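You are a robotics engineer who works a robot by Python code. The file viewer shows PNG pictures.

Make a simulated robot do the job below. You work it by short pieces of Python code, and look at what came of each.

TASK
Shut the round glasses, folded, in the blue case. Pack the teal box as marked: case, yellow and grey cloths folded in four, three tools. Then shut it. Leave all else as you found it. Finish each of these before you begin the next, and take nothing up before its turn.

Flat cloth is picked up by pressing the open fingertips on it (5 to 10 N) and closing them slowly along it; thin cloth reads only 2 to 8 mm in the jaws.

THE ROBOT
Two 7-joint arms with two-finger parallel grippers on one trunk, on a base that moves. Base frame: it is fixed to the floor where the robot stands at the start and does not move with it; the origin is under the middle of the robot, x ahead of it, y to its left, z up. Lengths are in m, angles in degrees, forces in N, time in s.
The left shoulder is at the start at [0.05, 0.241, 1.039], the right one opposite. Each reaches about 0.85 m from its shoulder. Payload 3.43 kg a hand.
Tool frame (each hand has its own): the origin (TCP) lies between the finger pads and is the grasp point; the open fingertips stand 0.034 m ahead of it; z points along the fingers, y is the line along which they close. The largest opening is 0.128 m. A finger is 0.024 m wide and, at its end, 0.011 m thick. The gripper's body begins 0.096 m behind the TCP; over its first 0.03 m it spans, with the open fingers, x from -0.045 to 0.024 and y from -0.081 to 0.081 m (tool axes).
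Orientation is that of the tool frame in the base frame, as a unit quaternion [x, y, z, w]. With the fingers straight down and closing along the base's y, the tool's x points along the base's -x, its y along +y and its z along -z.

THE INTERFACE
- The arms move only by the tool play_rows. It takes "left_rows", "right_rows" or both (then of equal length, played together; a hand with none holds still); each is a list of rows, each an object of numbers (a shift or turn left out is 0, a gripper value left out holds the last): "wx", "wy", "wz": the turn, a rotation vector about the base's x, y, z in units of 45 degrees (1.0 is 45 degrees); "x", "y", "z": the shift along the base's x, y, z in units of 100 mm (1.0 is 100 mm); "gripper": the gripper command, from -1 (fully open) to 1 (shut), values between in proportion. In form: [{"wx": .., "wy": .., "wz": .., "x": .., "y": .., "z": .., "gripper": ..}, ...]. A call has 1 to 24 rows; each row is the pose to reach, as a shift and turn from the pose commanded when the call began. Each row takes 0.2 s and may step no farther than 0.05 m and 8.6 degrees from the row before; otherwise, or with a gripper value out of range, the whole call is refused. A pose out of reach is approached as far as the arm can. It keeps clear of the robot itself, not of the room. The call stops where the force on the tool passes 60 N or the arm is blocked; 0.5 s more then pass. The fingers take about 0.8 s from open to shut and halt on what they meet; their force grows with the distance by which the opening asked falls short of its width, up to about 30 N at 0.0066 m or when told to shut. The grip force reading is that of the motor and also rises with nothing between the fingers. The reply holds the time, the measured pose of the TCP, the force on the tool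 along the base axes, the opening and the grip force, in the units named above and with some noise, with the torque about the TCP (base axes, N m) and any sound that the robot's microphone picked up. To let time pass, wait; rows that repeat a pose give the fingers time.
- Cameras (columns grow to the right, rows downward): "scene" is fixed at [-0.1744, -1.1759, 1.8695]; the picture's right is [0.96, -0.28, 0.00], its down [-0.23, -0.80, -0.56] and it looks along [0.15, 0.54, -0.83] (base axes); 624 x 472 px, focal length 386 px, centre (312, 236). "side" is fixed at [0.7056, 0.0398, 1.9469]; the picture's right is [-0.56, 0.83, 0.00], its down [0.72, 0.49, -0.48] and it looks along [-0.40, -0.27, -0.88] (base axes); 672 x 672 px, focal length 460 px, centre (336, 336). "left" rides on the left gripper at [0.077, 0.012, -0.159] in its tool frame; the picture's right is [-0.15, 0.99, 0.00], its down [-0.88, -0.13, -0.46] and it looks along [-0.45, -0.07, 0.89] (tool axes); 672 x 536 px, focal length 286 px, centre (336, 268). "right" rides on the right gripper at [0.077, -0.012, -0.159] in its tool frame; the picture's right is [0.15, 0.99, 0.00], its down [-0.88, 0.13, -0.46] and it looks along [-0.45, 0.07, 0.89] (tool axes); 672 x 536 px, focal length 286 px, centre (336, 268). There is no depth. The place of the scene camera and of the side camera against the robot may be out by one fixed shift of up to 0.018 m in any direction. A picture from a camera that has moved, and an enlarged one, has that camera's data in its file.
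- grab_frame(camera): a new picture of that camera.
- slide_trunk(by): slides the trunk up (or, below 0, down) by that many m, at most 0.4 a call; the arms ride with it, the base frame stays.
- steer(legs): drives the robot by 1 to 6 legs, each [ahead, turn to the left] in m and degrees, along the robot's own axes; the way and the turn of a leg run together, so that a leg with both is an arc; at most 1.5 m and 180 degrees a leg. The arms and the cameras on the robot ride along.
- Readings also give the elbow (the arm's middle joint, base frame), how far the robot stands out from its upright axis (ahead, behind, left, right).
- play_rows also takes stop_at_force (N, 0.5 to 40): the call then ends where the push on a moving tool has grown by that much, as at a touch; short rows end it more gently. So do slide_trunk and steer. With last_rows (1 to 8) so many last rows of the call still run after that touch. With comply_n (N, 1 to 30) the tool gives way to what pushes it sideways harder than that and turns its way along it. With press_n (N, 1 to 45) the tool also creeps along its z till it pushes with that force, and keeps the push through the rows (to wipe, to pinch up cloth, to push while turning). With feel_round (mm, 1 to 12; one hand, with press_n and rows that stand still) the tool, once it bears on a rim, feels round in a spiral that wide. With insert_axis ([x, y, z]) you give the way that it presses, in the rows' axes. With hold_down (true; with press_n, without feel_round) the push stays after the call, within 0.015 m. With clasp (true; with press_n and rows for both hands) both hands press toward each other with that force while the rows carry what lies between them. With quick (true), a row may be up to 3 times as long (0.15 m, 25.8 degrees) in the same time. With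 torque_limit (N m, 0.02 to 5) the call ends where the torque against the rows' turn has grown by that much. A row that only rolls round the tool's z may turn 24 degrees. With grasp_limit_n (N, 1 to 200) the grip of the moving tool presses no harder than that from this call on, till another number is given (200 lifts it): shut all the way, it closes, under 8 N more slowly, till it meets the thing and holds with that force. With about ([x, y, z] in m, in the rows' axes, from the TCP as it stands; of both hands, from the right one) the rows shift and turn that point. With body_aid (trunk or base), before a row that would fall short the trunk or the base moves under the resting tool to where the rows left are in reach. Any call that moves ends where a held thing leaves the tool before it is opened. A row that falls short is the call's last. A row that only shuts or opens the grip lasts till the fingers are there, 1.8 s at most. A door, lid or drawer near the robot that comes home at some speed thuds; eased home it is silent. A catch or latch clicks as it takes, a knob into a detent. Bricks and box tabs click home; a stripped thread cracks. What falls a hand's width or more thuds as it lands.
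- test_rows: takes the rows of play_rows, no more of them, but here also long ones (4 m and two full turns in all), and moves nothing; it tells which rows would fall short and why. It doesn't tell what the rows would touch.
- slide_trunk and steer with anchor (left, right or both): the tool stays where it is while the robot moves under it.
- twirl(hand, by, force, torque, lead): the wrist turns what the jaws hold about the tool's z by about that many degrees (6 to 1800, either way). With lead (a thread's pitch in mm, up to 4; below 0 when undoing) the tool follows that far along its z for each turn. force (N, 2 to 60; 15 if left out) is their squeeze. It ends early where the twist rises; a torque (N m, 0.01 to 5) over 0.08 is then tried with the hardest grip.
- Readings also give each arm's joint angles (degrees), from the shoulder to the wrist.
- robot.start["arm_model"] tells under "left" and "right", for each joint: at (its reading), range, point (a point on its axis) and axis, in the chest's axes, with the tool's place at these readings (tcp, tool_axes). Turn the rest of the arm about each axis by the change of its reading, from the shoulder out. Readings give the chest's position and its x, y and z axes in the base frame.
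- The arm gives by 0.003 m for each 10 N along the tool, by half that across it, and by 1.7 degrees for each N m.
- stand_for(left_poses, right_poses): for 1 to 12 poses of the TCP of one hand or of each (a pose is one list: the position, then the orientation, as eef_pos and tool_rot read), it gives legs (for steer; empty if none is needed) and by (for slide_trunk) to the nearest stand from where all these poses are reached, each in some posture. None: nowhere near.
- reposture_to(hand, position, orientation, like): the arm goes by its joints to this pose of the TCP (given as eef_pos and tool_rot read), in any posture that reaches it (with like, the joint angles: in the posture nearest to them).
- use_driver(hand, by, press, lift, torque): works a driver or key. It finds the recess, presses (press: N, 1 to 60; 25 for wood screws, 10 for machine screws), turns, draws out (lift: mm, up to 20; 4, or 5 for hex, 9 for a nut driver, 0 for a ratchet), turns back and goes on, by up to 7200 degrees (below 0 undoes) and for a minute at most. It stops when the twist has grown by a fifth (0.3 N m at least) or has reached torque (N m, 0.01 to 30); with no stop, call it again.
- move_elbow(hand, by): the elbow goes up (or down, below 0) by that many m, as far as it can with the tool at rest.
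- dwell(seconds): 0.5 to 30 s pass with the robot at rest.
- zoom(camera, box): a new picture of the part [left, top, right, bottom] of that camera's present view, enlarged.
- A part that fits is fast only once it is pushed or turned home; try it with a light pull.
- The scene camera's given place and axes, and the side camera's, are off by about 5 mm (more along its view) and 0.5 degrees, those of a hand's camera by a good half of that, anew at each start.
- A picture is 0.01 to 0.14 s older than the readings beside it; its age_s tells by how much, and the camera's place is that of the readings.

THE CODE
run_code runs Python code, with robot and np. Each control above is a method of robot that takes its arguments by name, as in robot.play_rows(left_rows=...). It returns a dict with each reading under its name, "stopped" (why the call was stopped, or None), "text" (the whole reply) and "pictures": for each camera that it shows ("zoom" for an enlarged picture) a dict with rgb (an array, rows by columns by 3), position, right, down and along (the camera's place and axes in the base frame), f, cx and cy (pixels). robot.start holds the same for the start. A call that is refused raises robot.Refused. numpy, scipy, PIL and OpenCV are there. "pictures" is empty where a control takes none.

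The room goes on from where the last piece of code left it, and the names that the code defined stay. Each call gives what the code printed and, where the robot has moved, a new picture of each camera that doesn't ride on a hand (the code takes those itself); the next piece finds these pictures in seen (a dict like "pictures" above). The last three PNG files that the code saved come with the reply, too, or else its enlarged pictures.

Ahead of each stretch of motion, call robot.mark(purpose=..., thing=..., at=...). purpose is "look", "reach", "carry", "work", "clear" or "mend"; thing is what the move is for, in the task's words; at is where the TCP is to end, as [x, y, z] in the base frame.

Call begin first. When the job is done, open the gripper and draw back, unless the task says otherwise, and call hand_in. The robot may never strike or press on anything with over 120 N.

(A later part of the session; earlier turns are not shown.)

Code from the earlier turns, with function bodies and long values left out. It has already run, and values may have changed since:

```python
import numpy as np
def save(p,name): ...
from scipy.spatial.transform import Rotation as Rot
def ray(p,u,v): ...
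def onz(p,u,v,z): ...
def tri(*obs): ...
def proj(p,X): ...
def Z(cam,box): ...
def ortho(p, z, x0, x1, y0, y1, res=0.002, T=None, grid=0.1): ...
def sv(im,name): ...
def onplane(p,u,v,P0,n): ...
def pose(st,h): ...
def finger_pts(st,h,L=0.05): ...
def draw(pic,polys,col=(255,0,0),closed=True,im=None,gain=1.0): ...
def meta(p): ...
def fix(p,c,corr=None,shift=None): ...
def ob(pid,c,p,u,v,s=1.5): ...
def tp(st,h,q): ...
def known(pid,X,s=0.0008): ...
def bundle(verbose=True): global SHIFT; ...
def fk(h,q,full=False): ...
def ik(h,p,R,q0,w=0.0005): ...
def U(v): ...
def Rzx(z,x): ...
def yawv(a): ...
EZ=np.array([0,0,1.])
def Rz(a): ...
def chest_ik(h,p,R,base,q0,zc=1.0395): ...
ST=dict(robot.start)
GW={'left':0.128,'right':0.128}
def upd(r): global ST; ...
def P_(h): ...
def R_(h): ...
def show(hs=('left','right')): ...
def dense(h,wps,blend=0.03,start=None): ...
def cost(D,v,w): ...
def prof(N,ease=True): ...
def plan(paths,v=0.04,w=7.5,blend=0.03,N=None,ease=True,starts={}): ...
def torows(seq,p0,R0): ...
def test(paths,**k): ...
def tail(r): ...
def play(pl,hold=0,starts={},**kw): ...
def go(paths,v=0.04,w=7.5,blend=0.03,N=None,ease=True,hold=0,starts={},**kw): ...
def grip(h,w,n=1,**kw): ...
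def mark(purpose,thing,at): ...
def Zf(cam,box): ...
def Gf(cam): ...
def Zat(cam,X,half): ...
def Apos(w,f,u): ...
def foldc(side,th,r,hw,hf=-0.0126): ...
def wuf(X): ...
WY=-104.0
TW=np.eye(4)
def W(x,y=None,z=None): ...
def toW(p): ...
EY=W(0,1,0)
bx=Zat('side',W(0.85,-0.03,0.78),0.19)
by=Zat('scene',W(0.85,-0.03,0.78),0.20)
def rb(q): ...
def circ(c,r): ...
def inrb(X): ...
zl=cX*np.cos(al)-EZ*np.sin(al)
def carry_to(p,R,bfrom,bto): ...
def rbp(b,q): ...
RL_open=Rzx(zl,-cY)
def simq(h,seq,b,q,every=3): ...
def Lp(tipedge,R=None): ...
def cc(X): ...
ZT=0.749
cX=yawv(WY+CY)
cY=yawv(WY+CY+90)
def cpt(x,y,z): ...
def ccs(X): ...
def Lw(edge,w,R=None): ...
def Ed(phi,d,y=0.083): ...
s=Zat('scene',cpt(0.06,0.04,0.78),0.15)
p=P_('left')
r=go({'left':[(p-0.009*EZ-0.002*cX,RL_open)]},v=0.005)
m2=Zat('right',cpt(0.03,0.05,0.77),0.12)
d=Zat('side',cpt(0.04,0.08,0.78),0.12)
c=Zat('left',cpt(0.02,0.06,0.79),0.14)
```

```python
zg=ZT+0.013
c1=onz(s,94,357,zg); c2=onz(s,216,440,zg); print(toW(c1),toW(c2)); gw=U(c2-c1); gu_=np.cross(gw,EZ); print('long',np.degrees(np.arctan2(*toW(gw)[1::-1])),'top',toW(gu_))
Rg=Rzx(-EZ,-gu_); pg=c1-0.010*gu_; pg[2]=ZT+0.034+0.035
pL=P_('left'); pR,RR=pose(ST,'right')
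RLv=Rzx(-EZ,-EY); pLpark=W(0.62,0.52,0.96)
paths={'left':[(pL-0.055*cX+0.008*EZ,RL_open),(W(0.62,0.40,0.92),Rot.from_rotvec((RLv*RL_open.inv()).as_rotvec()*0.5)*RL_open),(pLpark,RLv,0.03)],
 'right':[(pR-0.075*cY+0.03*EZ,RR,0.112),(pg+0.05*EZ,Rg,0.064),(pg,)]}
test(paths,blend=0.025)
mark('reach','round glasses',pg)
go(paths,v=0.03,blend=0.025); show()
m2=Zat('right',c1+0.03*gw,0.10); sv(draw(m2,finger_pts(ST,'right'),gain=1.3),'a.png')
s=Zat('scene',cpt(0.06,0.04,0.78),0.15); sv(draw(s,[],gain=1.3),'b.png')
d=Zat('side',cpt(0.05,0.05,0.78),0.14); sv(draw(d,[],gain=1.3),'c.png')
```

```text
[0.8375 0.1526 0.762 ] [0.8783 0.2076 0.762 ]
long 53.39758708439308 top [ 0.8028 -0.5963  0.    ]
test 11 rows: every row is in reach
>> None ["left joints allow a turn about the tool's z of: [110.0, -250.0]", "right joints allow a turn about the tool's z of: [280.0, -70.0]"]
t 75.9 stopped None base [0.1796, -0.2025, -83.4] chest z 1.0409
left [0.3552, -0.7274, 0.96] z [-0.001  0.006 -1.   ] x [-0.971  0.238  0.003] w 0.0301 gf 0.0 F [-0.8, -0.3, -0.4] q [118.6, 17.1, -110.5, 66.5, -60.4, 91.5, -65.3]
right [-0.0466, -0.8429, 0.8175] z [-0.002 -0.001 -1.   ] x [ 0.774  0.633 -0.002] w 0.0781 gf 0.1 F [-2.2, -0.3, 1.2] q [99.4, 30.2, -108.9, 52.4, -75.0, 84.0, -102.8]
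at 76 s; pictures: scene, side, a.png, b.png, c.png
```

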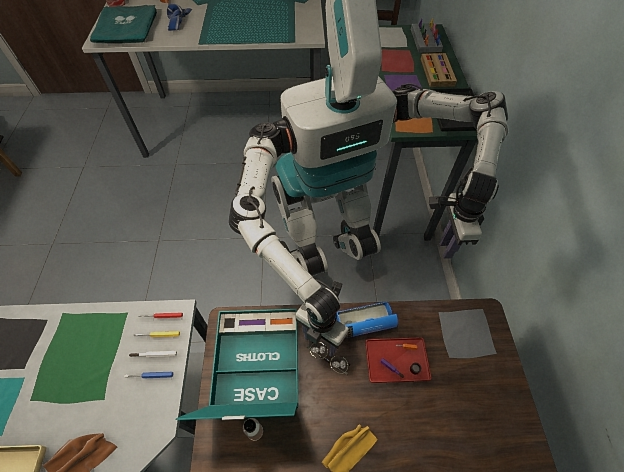

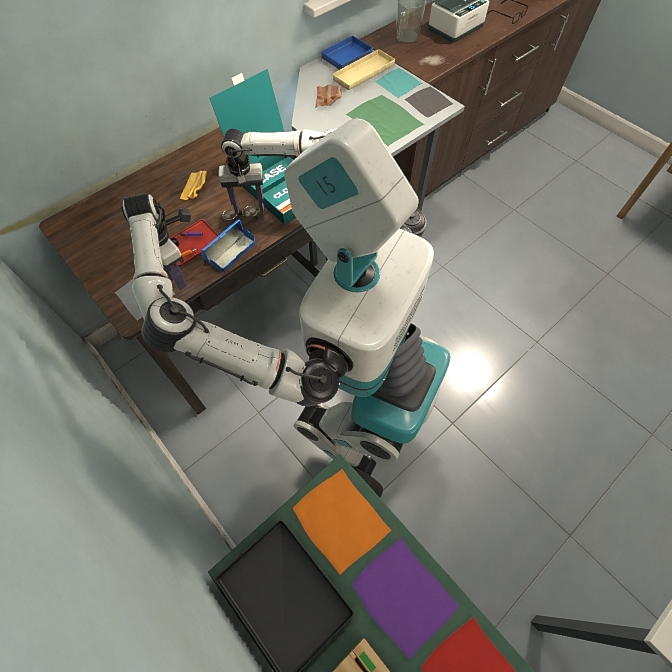

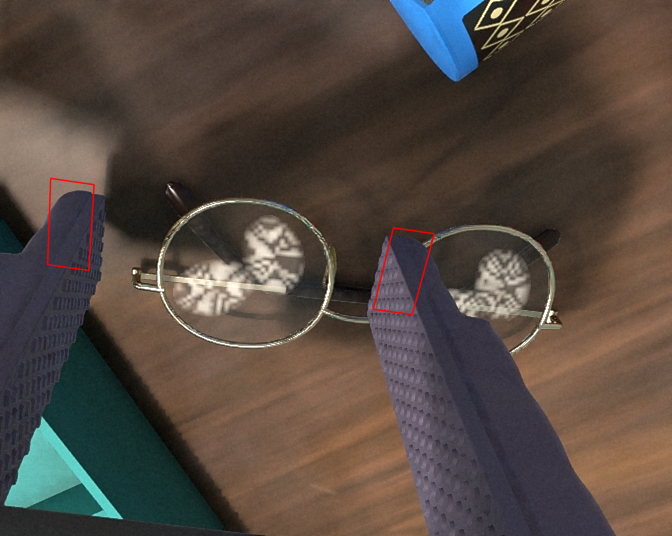

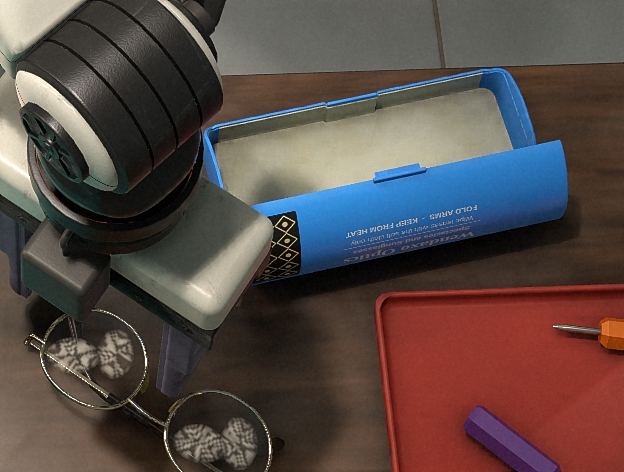

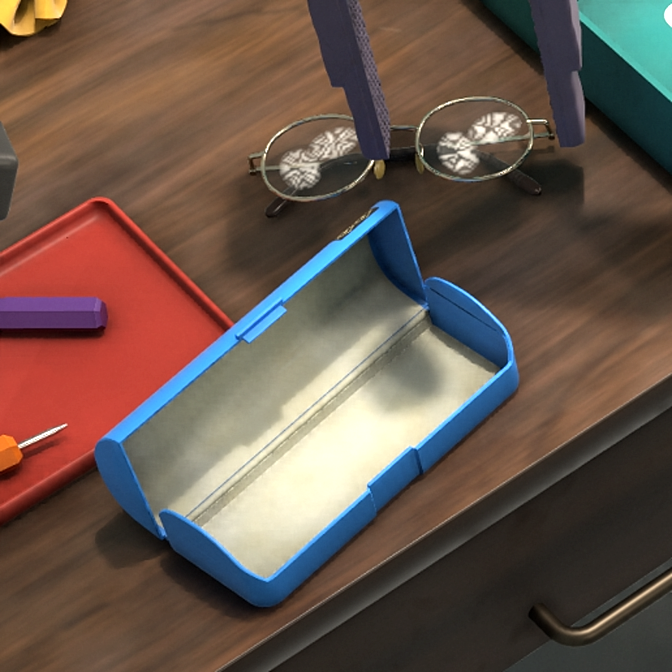

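```python
cn,e=tri((m2,134,286),(s,25,344),(d,548,121)); print('corner near',toW(cn),e)
cf,e=tri((m2,560,326),(d,250,155)); print('corner far',toW(cf),e)
bn,e=tri((m2,324,311),(s,133,396),(d,418,128)); print('bridge near',toW(bn),e)
gw=cf-cn; print(np.linalg.norm(gw)); gw[2]=0; gw=U(gw); gu_=np.cross(gw,EZ); print('long',np.degrees(np.arctan2(*toW(gw)[1::-1])))
def gc(X): q=X-cn; return np.array([q@gw,q@gu_,X[2]]).round(4)
print('bridge',gc(bn))
for nm,uv,z in [('outer',(160,268),cn[2]+0.001),('inner',(333,280),bn[2]),('top',(243,347),bn[2]),('bottom',(245,200),bn[2]),('tip',(172,187),ZT+.003)]: print(nm,gc(onz(m2,*uv,z)))
print('top',gc(tri((m2,243,347),(d,470,97))[0]),'bottom',gc(tri((m2,245,200),(d,478,180))[0]))
# case
for nm,a_,b_ in [('notch r',(326,103),(415,448)),('notch l',(377,95),(370,487)),('tab r',(374,176),(284,303)),('tab l',(425,166),(238,337)),('lid top l',(562,141),(120,441))]:
    X,e=tri((s,*a_),(d,*b_)); print(nm,toW(X),np.round(e,4))
```

```text
corner near [0.8311 0.1206 0.7638] [0.0007876341661739271, 0.0006479633003692783, 0.00015421590067645204]
corner far [0.9055 0.2293 0.7609] [0.0008159300704772194, 0.0008159300704775139]
bridge near [0.86   0.1693 0.7721] [0.0016208239251967699, 0.0006085664878211276, 0.0013622896184913816]
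0.13176204748607748
long 55.5703018081406
bridge [ 0.0565 -0.0037  0.7721]
outer [ 0.0083 -0.0071  0.7648]
inner [ 0.0582 -0.0121  0.7721]
top [0.0349 0.0126 0.7721]
bottom [ 0.0307 -0.033   0.7721]
tip [ 0.0093 -0.0279  0.752 ]
top [0.0342 0.0161 0.7662] bottom [ 0.0314 -0.03    0.7628]
notch r [0.716  0.2746 0.7695] [0. 0.]
notch l [0.7123 0.3006 0.7688] [0.0003 0.0003]
tab r [0.7743 0.287  0.818 ] [0.0002 0.0002]
tab l [0.7707 0.3115 0.8192] [0.0003 0.0003]
lid top l [0.7595 0.3776 0.8172] [0.0007 0.0007]
at 76 s; pictures: none, as the robot has not moved
```

```python
Rg=Rzx(-EZ,-gu_); wop=0.060
pg=cn+(0.0659-0.0055-wop/2)*gw-0.017*gu_; pg[2]=0.7575+0.034
mark('reach','round glasses',pg)
go({'right':[(pg+0.015*EZ,Rg,wop)]},N=3,hold=1,grasp_limit_n=8); show(['right'])
m2=Zat('right',cn+0.05*gw,0.075); sv(draw(m2,finger_pts(ST,'right'),gain=1.3),'a.png')
s=Zat('scene',cn+0.05*gw,0.09); sv(draw(s,[],gain=1.3),'b.png')
d=Zat('side',cn+0.05*gw,0.10); sv(draw(d,[],gain=1.3),'c.png')
```

```text
t 77.3 stopped None base [0.1795, -0.2025, -83.4] chest z 1.0409
right [-0.0509, -0.8474, 0.8065] z [-0.002 -0.001 -1.   ] x [ 0.745  0.667 -0.002] w 0.0602 gf 0.1 F [0.1, 1.5, -1.0] q [97.9, 29.5, -108.7, 50.1, -75.3, 83.3, -106.8]
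at 77 s; pictures: scene, side, a.png, b.png, c.png
```

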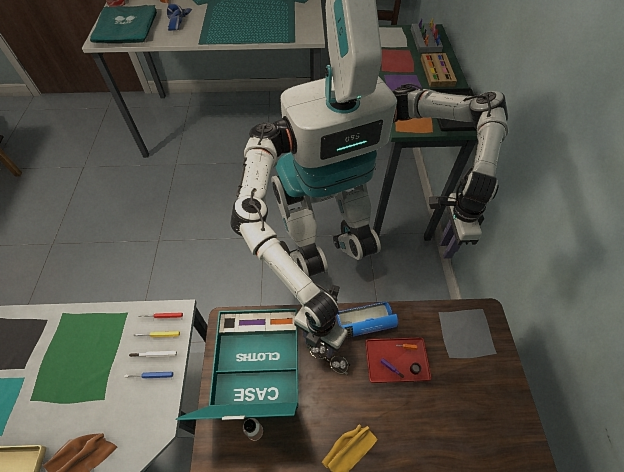

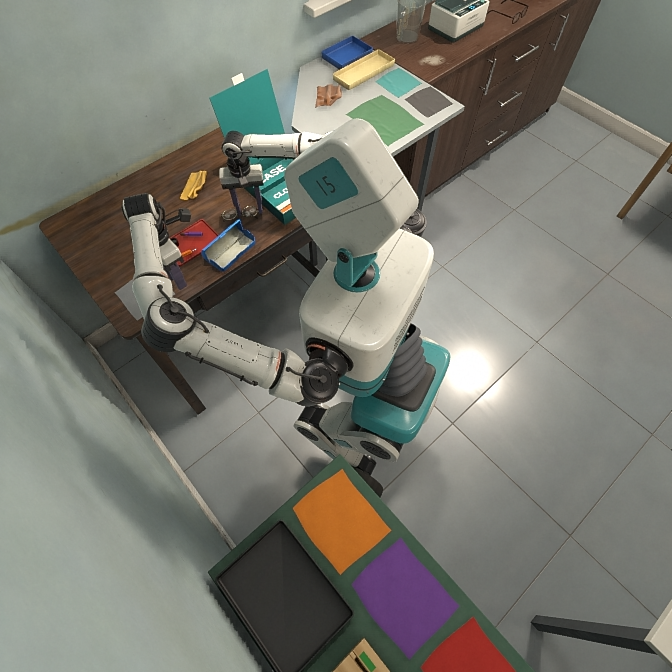

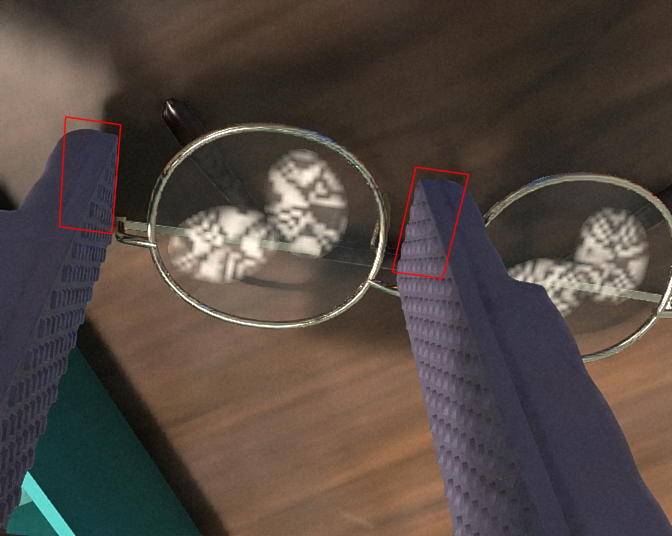

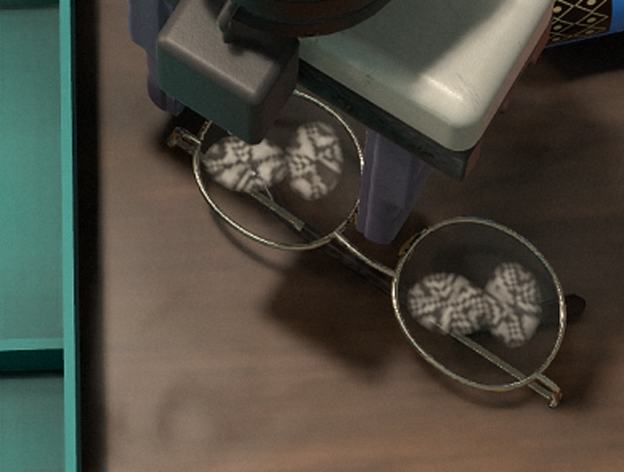

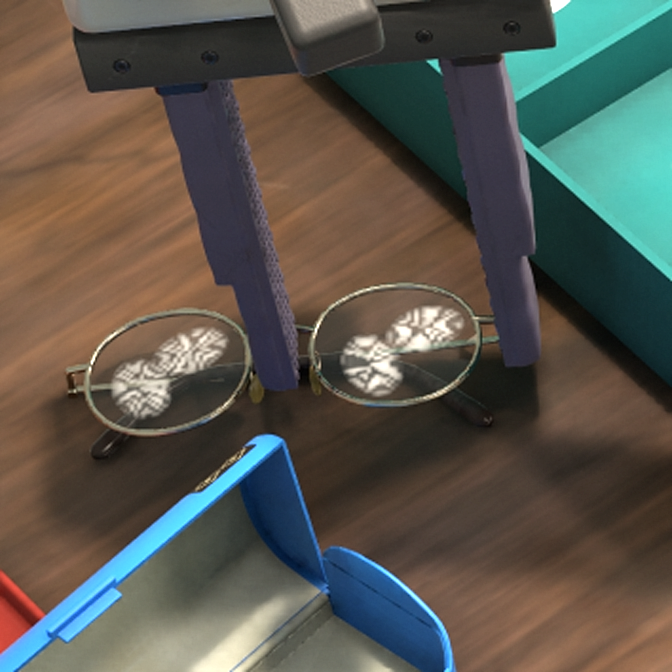

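```python
bn,e=tri((m2,371,282),(s,336,235),(d,313,329)); print('bridge near',gc(bn),np.round(e,4))
z=0.767
print('scene',[gc(onz(s,*uv,z)) for uv in [(336,235),(394,276),(353,213),(406,251)]])
print('side',[gc(onz(d,*uv,z)) for uv in [(312,350),(250,352)]])
print('right',[gc(onz(m2,*uv,z)) for uv in [(371,282),(383,240),(490,216)]],gc(onz(m2,151,222,0.764)),gc(onz(m2,122,238,0.7625)))
print('finger model',[gc(tp(ST,'right',[x,y,.034])) for x,y in[(-.012,.030),(-.012,.041),(-.012,-.030)]])
zf=tp(ST,'right',[0,0,.034])[2]
print('finger seen',[gc(onz(m2,*uv,zf)) for uv in [(418,178),(398,270),(118,135),(111,228)]], [gc(onz(s,*uv,zf)) for uv in[(360,232),(388,246)]],[gc(onz(d,*uv,zf)) for uv in[(263,391),(298,388)]])
```

```text
bridge near [ 0.0564 -0.0018  0.7699] [0.0013 0.0006 0.001 ]
scene [array([ 0.0554, -0.0028,  0.767 ]), array([ 0.0757, -0.0018,  0.767 ]), array([ 0.0563, -0.011 ,  0.767 ]), array([ 0.075 , -0.0098,  0.767 ])]
side [array([ 0.0569, -0.0087,  0.767 ]), array([ 0.0755, -0.0072,  0.767 ])]
right [array([0.0579, 0.0007, 0.767 ]), array([ 0.0585, -0.0097,  0.767 ]), array([ 0.08  , -0.0187,  0.767 ])] [ 0.0081 -0.0049  0.764 ] [0.002  0.0006 0.7625]
finger model [array([ 0.0609, -0.005 ,  0.7725]), array([ 0.0719, -0.0051,  0.7725]), array([ 0.0009, -0.0047,  0.7725])]
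finger seen [array([ 0.0618, -0.0268,  0.7725]), array([ 0.0621, -0.0056,  0.7725]), array([ 0.0003, -0.0265,  0.7725]), array([ 0.0005, -0.006 ,  0.7725])] [array([ 0.0616, -0.0059,  0.7725]), array([ 0.0705, -0.0067,  0.7725])] [array([ 0.071 , -0.0288,  0.7725]), array([ 0.0606, -0.029 ,  0.7725])]
at 77 s; pictures: none, as the robot has not moved
```

```python
go({'right':[(pg+0.0005*gu_,Rg,wop)]},v=0.005,stop_at_force=6); show(['right'])
mark('work','round glasses',pg)
grip('right',0.0,1,grasp_limit_n=8); show(['right'])
m2=Zat('right',cn+0.06*gw,0.09); sv(draw(m2,[],gain=1.3),'a.png')
d=Zat('side',cn+0.05*gw,0.10); sv(draw(d,[],gain=1.3),'c.png')
```

```text
t 78.7 stopped None base [0.1795, -0.2025, -83.5] chest z 1.0408
right [-0.0516, -0.8473, 0.7913] z [ 0.007 -0.002 -1.   ] x [0.752 0.659 0.004] w 0.0602 gf 0.1 F [0.7, -0.3, -0.1] q [96.4, 29.9, -108.6, 50.3, -75.5, 81.6, -106.4]
t 79.9 stopped None base [0.1795, -0.2025, -83.4] chest z 1.0408
right [-0.0515, -0.8473, 0.7913] z [ 0.007 -0.002 -1.   ] x [0.751 0.66  0.004] w 0.0522 gf 7.7 F [0.5, -0.3, -0.4] q [96.3, 29.9, -108.6, 50.3, -75.5, 81.6, -106.5]
at 80 s; pictures: scene, side, a.png, c.png
```

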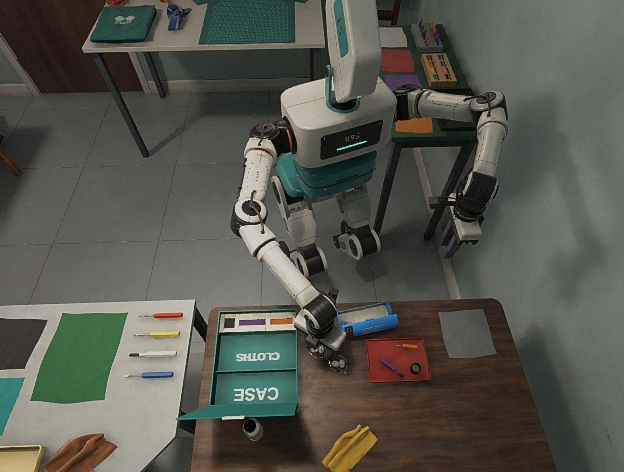

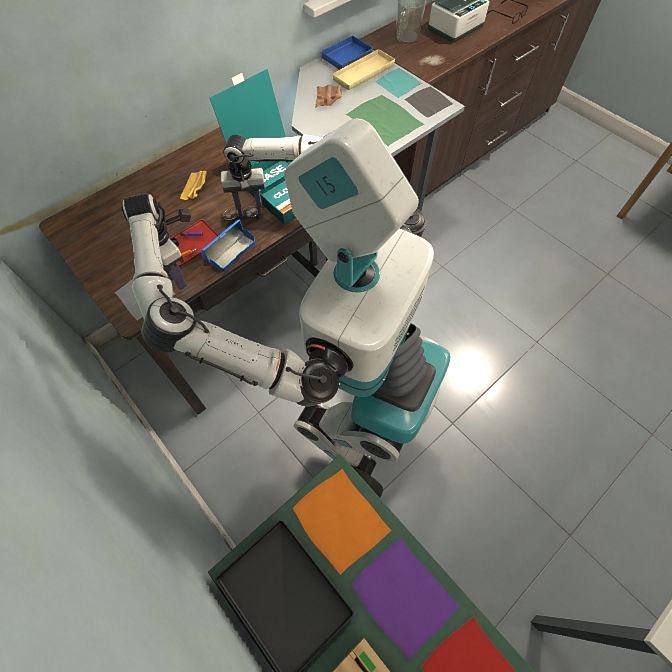

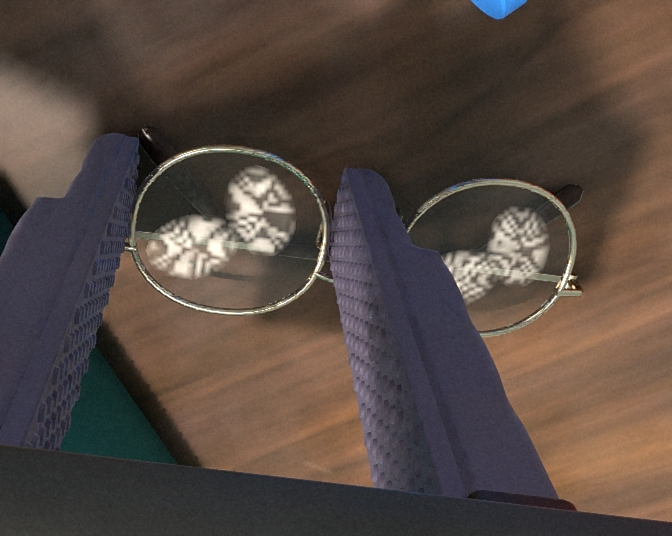

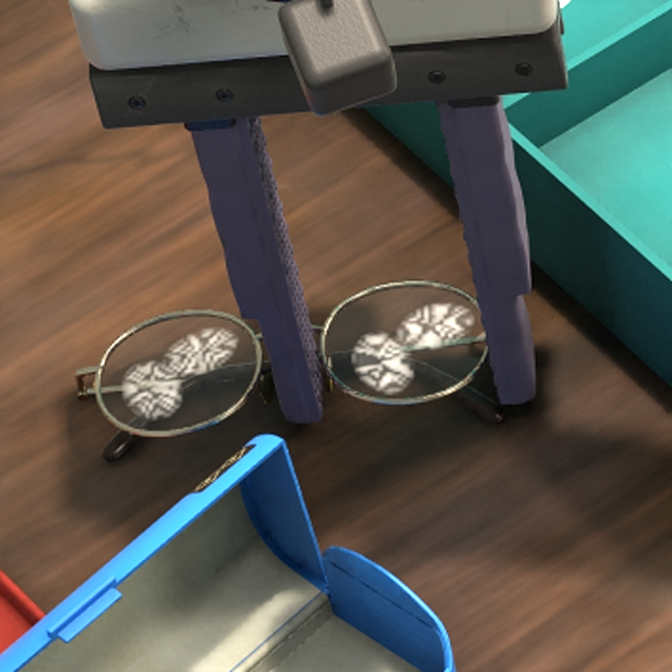

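```python
d=Zat('side',W(0.75,0.29,0.775),0.11); s=Zat('scene',W(0.75,0.29,0.775),0.12)
sv(ortho(d,0.769,0.68,0.82,0.19,0.40,0.0003,TW,0.02),'a.png'); sv(ortho(s,0.769,0.68,0.82,0.19,0.40,0.0003,TW,0.02),'b.png'); sv(d['rgb'],'c.png')
```

```text
at 80 s; pictures: a.png, b.png, c.png
```

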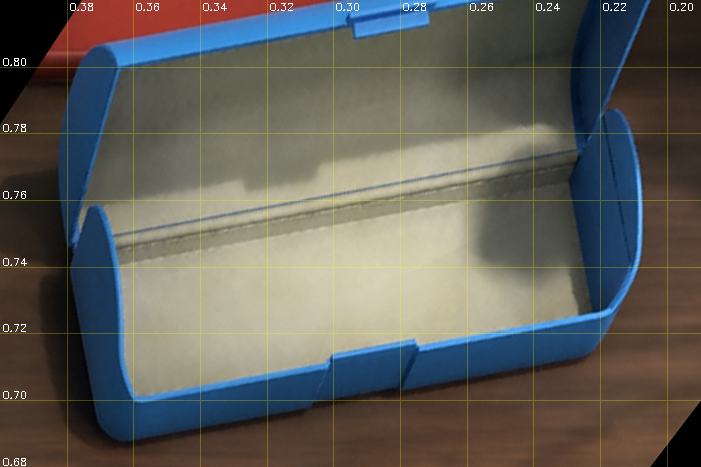

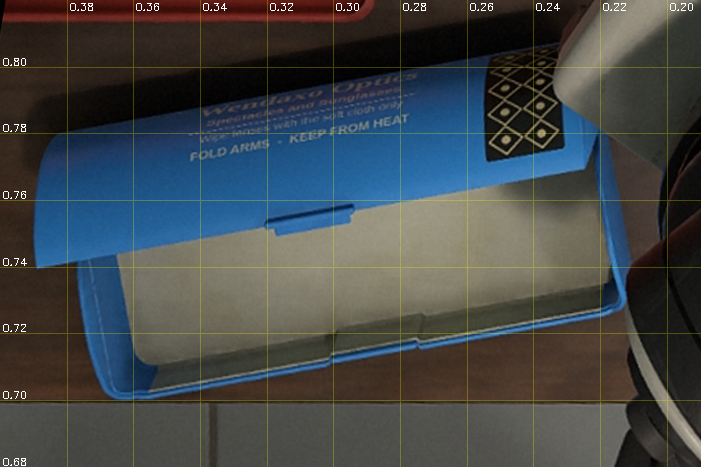

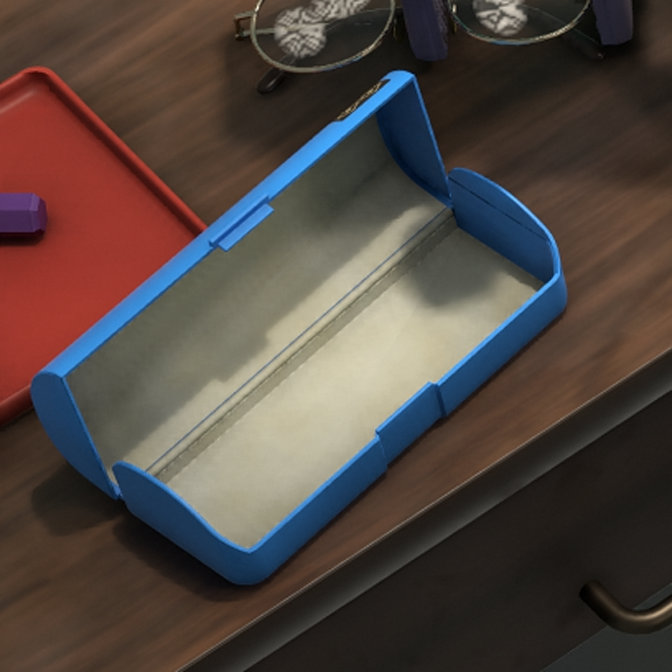

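```python
CY=10.3; cX=yawv(WY+CY); cY=yawv(WY+CY+90); CC=W(0.7418,0.2931,0)
Rc=Rzx(-EZ,-cX); pc=CC+(0.003-0.033)*cY-0.0095*cX; pc[2]=0.7945
p0=P_('right')
paths={'right':[(p0+0.09*EZ,Rg),(pc-0.004*cX+0.092*EZ,Rc),(pc-0.001*cX+0.035*EZ,)]}
test(paths)
mark('carry','round glasses',pc)
go(paths,v=0.03,w=6,blend=0.025); show(['right'])
m2=Zat('right',CC+0.78*EZ,0.11); sv(draw(m2,[],gain=1.3),'a.png')
d=Zat('side',CC+0.78*EZ,0.11); sv(draw(d,[],gain=1.2),'c.png')
```

```text
test 10 rows: every row is in reach
t 82.9 stopped None base [0.1795, -0.2025, -83.4] chest z 1.04
right [0.0757, -0.7778, 0.8295] z [-0.002 -0.007 -1.   ] x [ 0.066  0.998 -0.007] w 0.0522 gf 7.1 F [2.6, 0.5, -0.1] q [101.9, 26.2, -105.5, 72.5, -77.0, 83.5, -125.8]
at 83 s; pictures: scene, side, a.png, c.png
```

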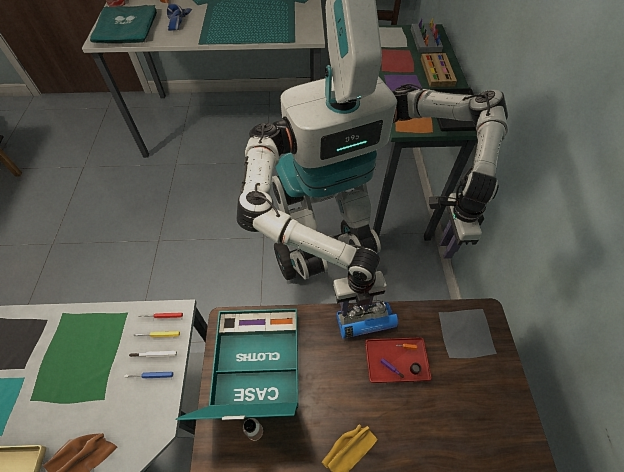

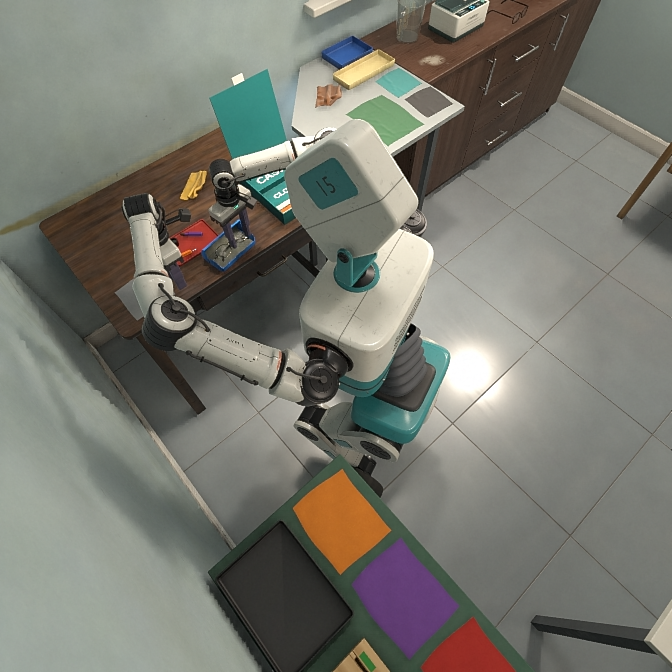

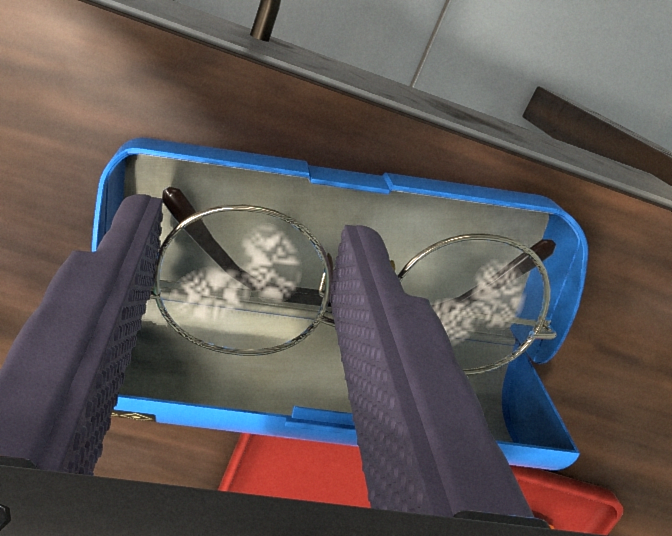

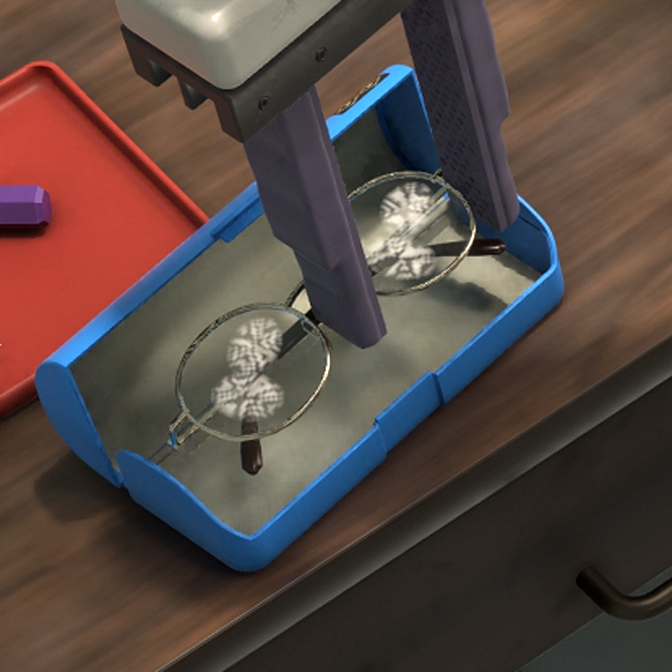

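```python
def kc(X): q=X-CC; return np.array([q@cX,q@cY,X[2]]).round(4)
print('tips',kc(tri((m2,171,191),(d,501,246))[0]),kc(tri((m2,551,245),(d,251,468))[0]),'far corner',kc(tri((m2,553,337),(d,175,420))[0]))
print('notch',kc(tri((m2,308,176),(d,436,373))[0]),kc(tri((m2,388,186),(d,376,421))[0]))
print('front inner rim',[kc(onz(m2,*uv,0.769)) for uv in [(130,152),(300,178),(400,191),(548,210)]],'ends',kc(onz(m2,102,200,0.772)),kc(onz(m2,581,270,0.772)))
print('rims',[kc(onz(m2,*uv,P_('right')[2]-0.027)) for uv in [(245,206),(240,354),(475,235),(470,373)]])
print('tips z',tp(ST,'right',[0,0,.034])[2])
```

```text
tips [-0.0222 -0.0558  0.7898] [-0.0225  0.0612  0.7899] far corner [0.0031 0.0668 0.8006]
notch [-0.0266 -0.0141  0.768 ] [-0.0266  0.0127  0.7688]
front inner rim [array([-0.025 , -0.0708,  0.769 ]), array([-0.0247, -0.0159,  0.769 ]), array([-0.0252,  0.0172,  0.769 ]), array([-0.0261,  0.0671,  0.769 ])] ends [-0.0088 -0.0784  0.772 ] [-0.008   0.0839  0.772 ]
rims [array([-0.0243, -0.0331,  0.8025]), array([ 0.0238, -0.0279,  0.8025]), array([-0.0255,  0.033 ,  0.8025]), array([0.02  , 0.0449, 0.8025])]
tips z 0.7955008845289483
at 83 s; pictures: none, as the robot has not moved
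```

```python
pc2=pc+0.0015*cX+0.001*cY; pc2[2]=0.7945
go({'right':[(pc2+0.022*EZ,Rc),(pc2,)]},v=0.009,blend=0.008); show(['right'])
mark('clear','round glasses',pc2+0.05*EZ)
grip('right',0.0585,1); show(['right'])
m2=Zat('right',CC+0.76*EZ,0.11); sv(draw(m2,[],gain=1.3),'a.png')
d=Zat('side',CC+0.78*EZ,0.11); sv(draw(d,[],gain=1.2),'c.png')
```

```text
t 84.3 stopped None base [0.1795, -0.2025, -83.4] chest z 1.04
right [0.0766, -0.7809, 0.7945] z [ 0.001  0.001 -1.   ] x [0.058 0.998 0.001] w 0.0522 gf 7.6 F [0.4, -1.1, 0.8] q [98.2, 25.5, -106.3, 71.0, -78.6, 80.6, -126.9]
t 85.1 stopped None base [0.1795, -0.2025, -83.4] chest z 1.04
right [0.0766, -0.7809, 0.7944] z [ 0.001  0.001 -1.   ] x [0.058 0.998 0.001] w 0.0582 gf 0.0 F [0.4, -1.0, 1.0] q [98.2, 25.5, -106.3, 71.0, -78.6, 80.6, -126.9]
at 85 s; pictures: scene, side, a.png, c.png
```

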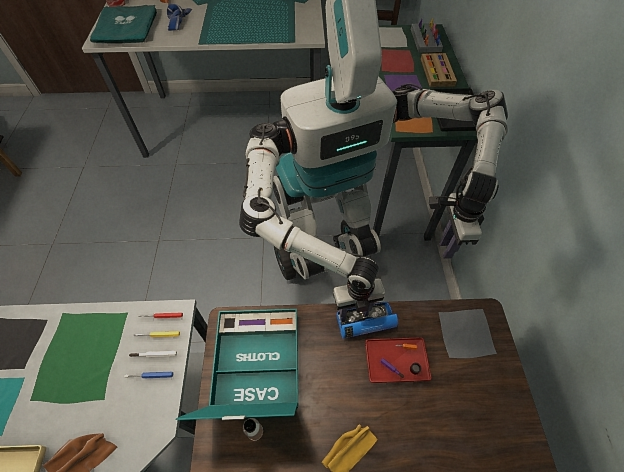

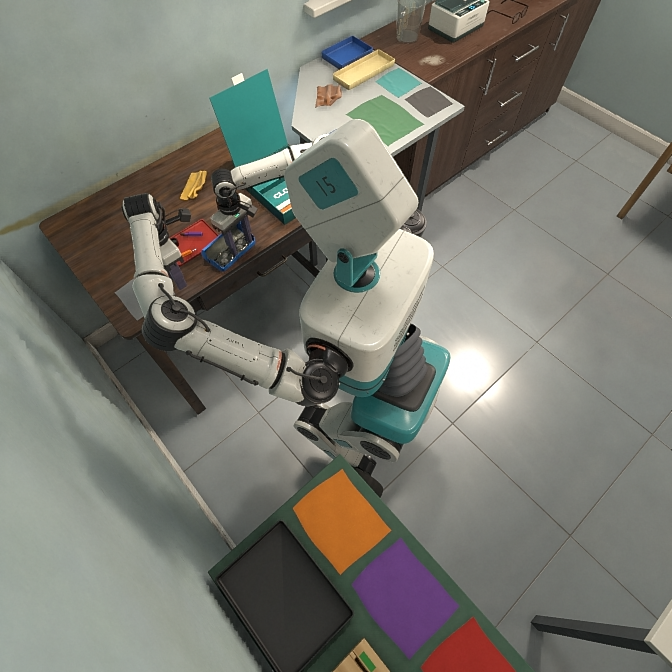

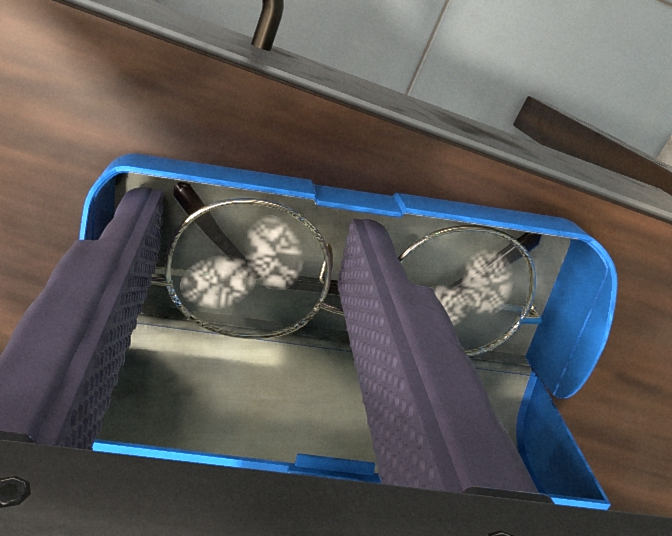

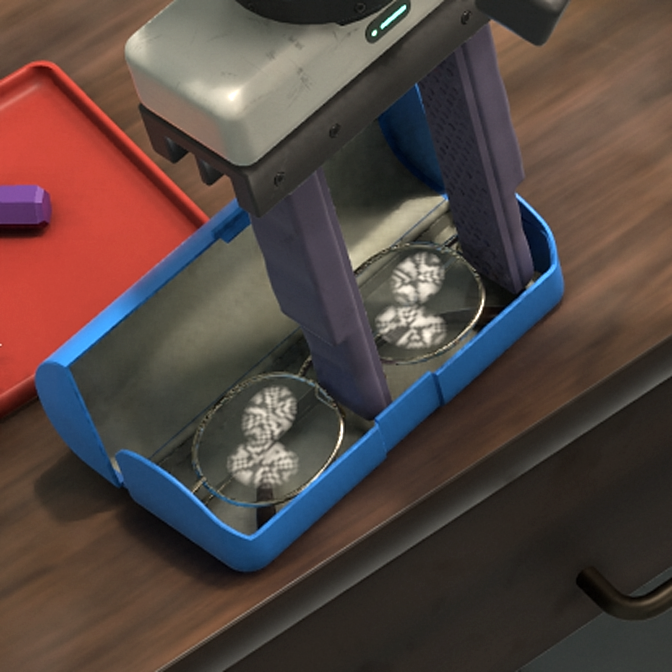

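```python
Rs=Rzx(-EZ,cY); ps=CC+0.011*cX-0.038*cY; ps[2]=0.756+0.034
p0=P_('right')
hi=0.83+0.034+0.008
paths={'right':[(p0+0.035*EZ,Rc,0.0585),(np.r_[p0[:2],hi],Rc,0.065),(np.r_[ps[:2],hi+0.005],Rs,0.108),(ps,)]}
test(paths,blend=0.012)
mark('reach','blue case',ps)
go({'right':paths['right'][:3]+[(ps+0.062*EZ,)]},v=0.03,blend=0.012); show(['right'])
m2=Zat('right',CC+0.77*EZ,0.12); sv(draw(m2,finger_pts(ST,'right'),gain=1.3),'a.png')
d=Zat('side',CC+0.78*EZ,0.12); sv(draw(d,[],gain=1.2),'c.png')
```

```text
test 16 rows: every row is in reach
t 89.1 stopped None base [0.1795, -0.2025, -83.4] chest z 1.0405
right [0.066, -0.7994, 0.8526] z [ 0.004  0.006 -1.   ] x [ 0.998 -0.07   0.004] w 0.1088 gf 0.2 F [-0.5, -1.7, -0.4] q [106.3, 23.2, -111.5, 64.2, -69.6, 83.6, -42.7]
at 89 s; pictures: scene, side, a.png, c.png
```

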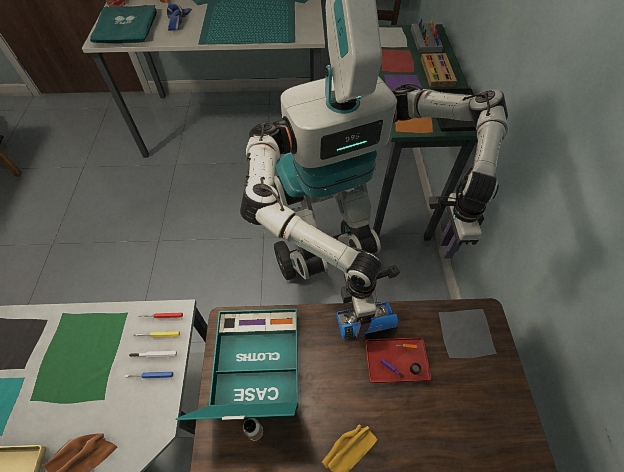

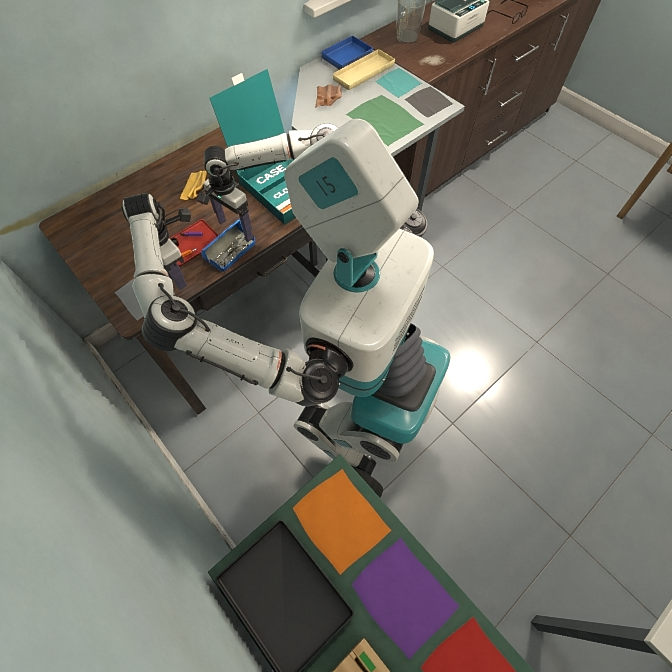

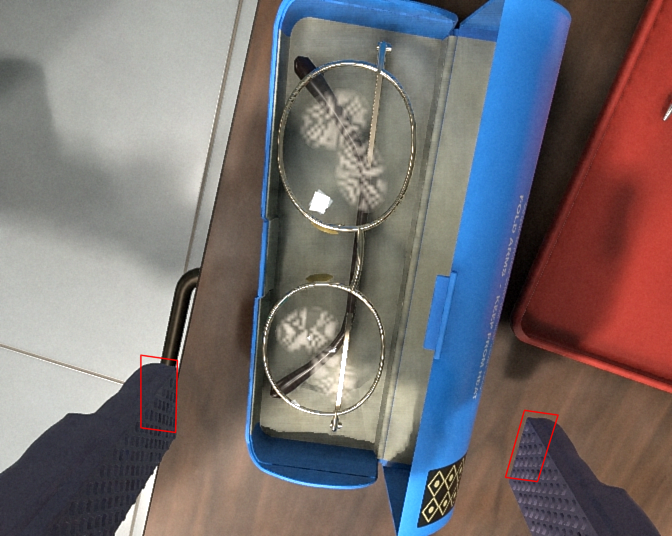

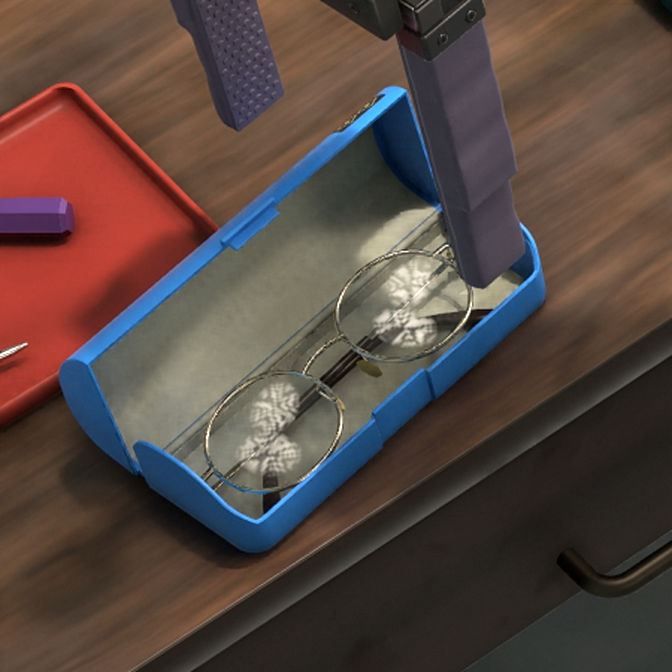

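```python
go({'right':[(ps,Rs,0.104)]},v=0.018); show(['right'])
mark('work','blue case',ps)
rows=[dict(gripper=1-2*w_/0.128) for w_ in (0.088,0.078,0.070,0.063)]
r=upd(robot.play_rows(right_rows=rows,grasp_limit_n=10)); GW['right']=0.063; print(tail(r)); show(['right'])
m2=Zat('right',CC+0.77*EZ,0.12); sv(draw(m2,[],gain=1.3),'a.png')
d=Zat('side',CC+0.78*EZ,0.12); sv(draw(d,[],gain=1.2),'c.png')
```

```text
t 90.5 stopped None base [0.1795, -0.2025, -83.4] chest z 1.0406
right [0.0659, -0.7994, 0.7894] z [-0.    -0.002 -1.   ] x [ 0.998 -0.06   0.   ] w 0.1056 gf 0.1 F [0.3, -0.7, 1.0] q [100.5, 23.3, -113.0, 65.5, -73.2, 77.1, -41.9]
["right joints allow a turn about the tool's z of: [220.0, -130.0]"]
t 94.0 stopped None base [0.1795, -0.2025, -83.4] chest z 1.0405
right [0.066, -0.7991, 0.79] z [-0.    -0.004 -1.   ] x [ 0.998 -0.06   0.   ] w 0.065 gf 0.1 F [-0.3, 0.7, 0.9] q [100.6, 23.5, -113.0, 65.8, -73.3, 77.1, -41.7]
at 94 s; pictures: scene, side, a.png, c.png
```

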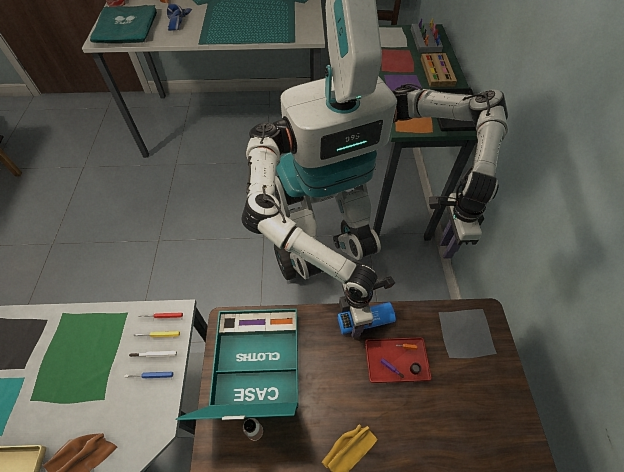

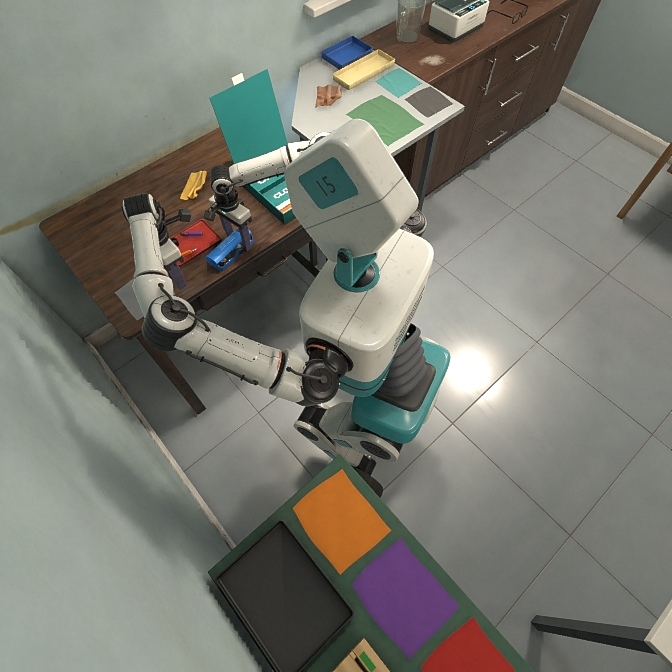

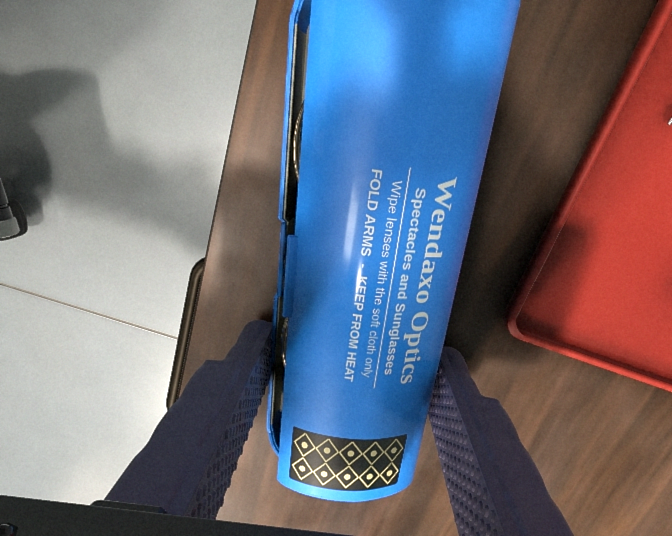

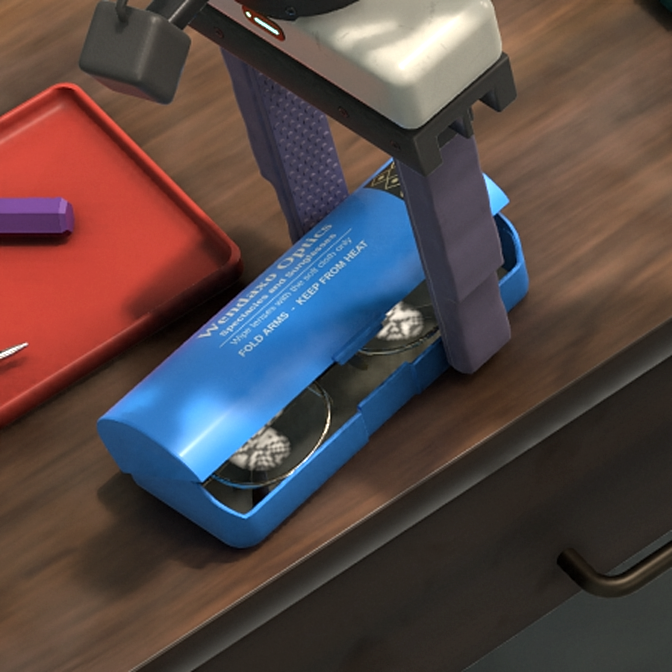

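```python
d=Zat('side',CC+0.77*EZ+0.02*cY,0.09); sv(draw(d,[],gain=1.3),'a.png')
s=Zat('scene',CC+0.77*EZ,0.11); sv(draw(s,[],gain=1.3),'b.png')
l=Gf('left'); sv(l['rgb'],'c.png')
```

```text
at 94 s; pictures: a.png, b.png, c.png
```

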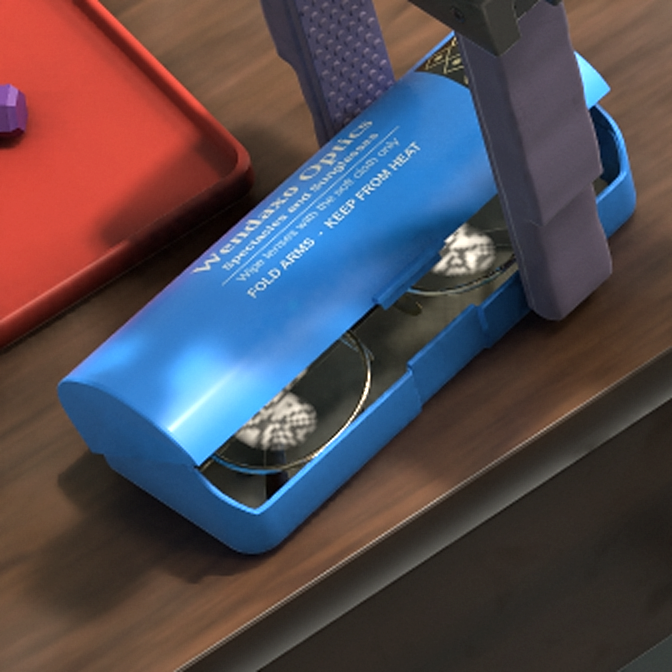

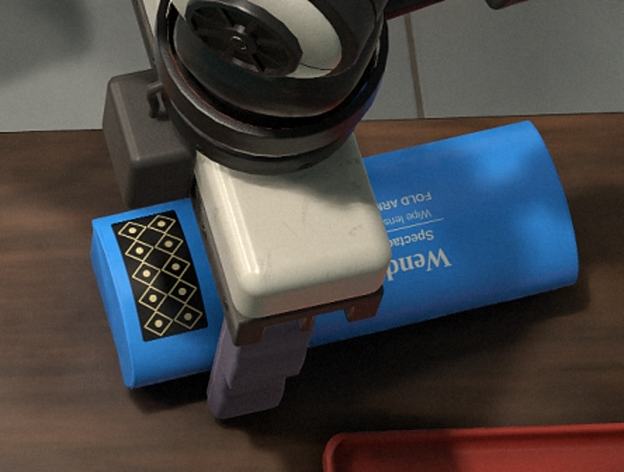

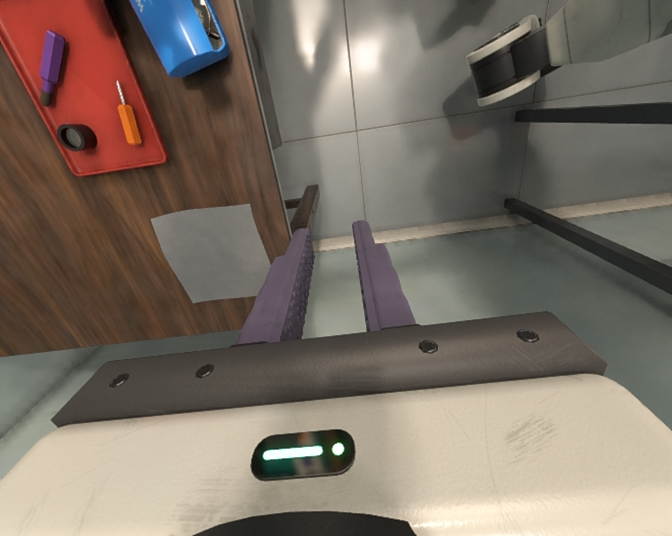

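```python
print('lid fl',toW(tri((s,530,122),(d,194,466))[0]),'lid fr',toW(tri((s,93,219),(d,611,91))[0]))
print('base front rim',[toW(onz(d,*uv,0.769)).round(4) for uv in [(262,509),(409,366),(476,304),(610,182)]])
bx=fix(bx,'side'); by=fix(by,'scene')
BX={}
for k,a_,b_ in [('fr',(617,336),(160,44)),('fl',(302,540),(496,34)),('br',(329,106),(118,452)),('bl',(18,286),(501,439)),('div r',(427,227),(150,302)),('ins br',(547,314),(163,135)),
   ('floor r cloth back',(432,260),None),('loupe a',(546,334),(183,118)),('loupe b',(506,361),(227,117)),('brush a',(497,378),(247,106)),('brush b',(389,443),(361,103)),('drv a',(371,457),(383,102)),('drv b',(281,514),(479,99))]:
    if b_ is None: print(k,toW(onz(bx,*a_,ZT+0.003))); continue
    X,e=tri((bx,*a_),(by,*b_)); BX[k]=toW(X); print(k,toW(X),np.round(e,4))
```

```text
lid fl [0.7116 0.3705 0.7906] lid fr [0.7423 0.2134 0.7908]
base front rim [array([0.7052, 0.3596, 0.769 ]), array([0.7185, 0.3026, 0.769 ]), array([0.7239, 0.2767, 0.769 ]), array([0.7342, 0.2242, 0.769 ])]
fr [ 0.7266 -0.1328  0.8046] [0.0001 0.0001]
fl [0.7263 0.0919 0.8019] [0.0005 0.0005]
br [ 0.9815 -0.1319  0.8053] [0.0002 0.0002]
bl [0.9822 0.0922 0.8035] [0.0002 0.0002]
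div r [ 0.889  -0.1281  0.7787] [0.0003 0.0003]
ins br [ 0.7827 -0.1292  0.7848] [0.0002 0.0002]
floor r cloth back [ 0.8906 -0.1307  0.752 ]
loupe a [ 0.7711 -0.1177  0.7847] [0.0004 0.0004]
loupe b [ 0.7711 -0.0883  0.7832] [0. 0.]
brush a [ 0.764  -0.0756  0.7836] [0.0001 0.0001]
brush b [0.7651 0.0011 0.7841] [0.0003 0.0003]
drv a [0.7644 0.0153 0.7832] [0.0002 0.0002]
drv b [0.7643 0.079  0.7831] [0.0008 0.0008]
at 94 s; pictures: none, as the robot has not moved
```

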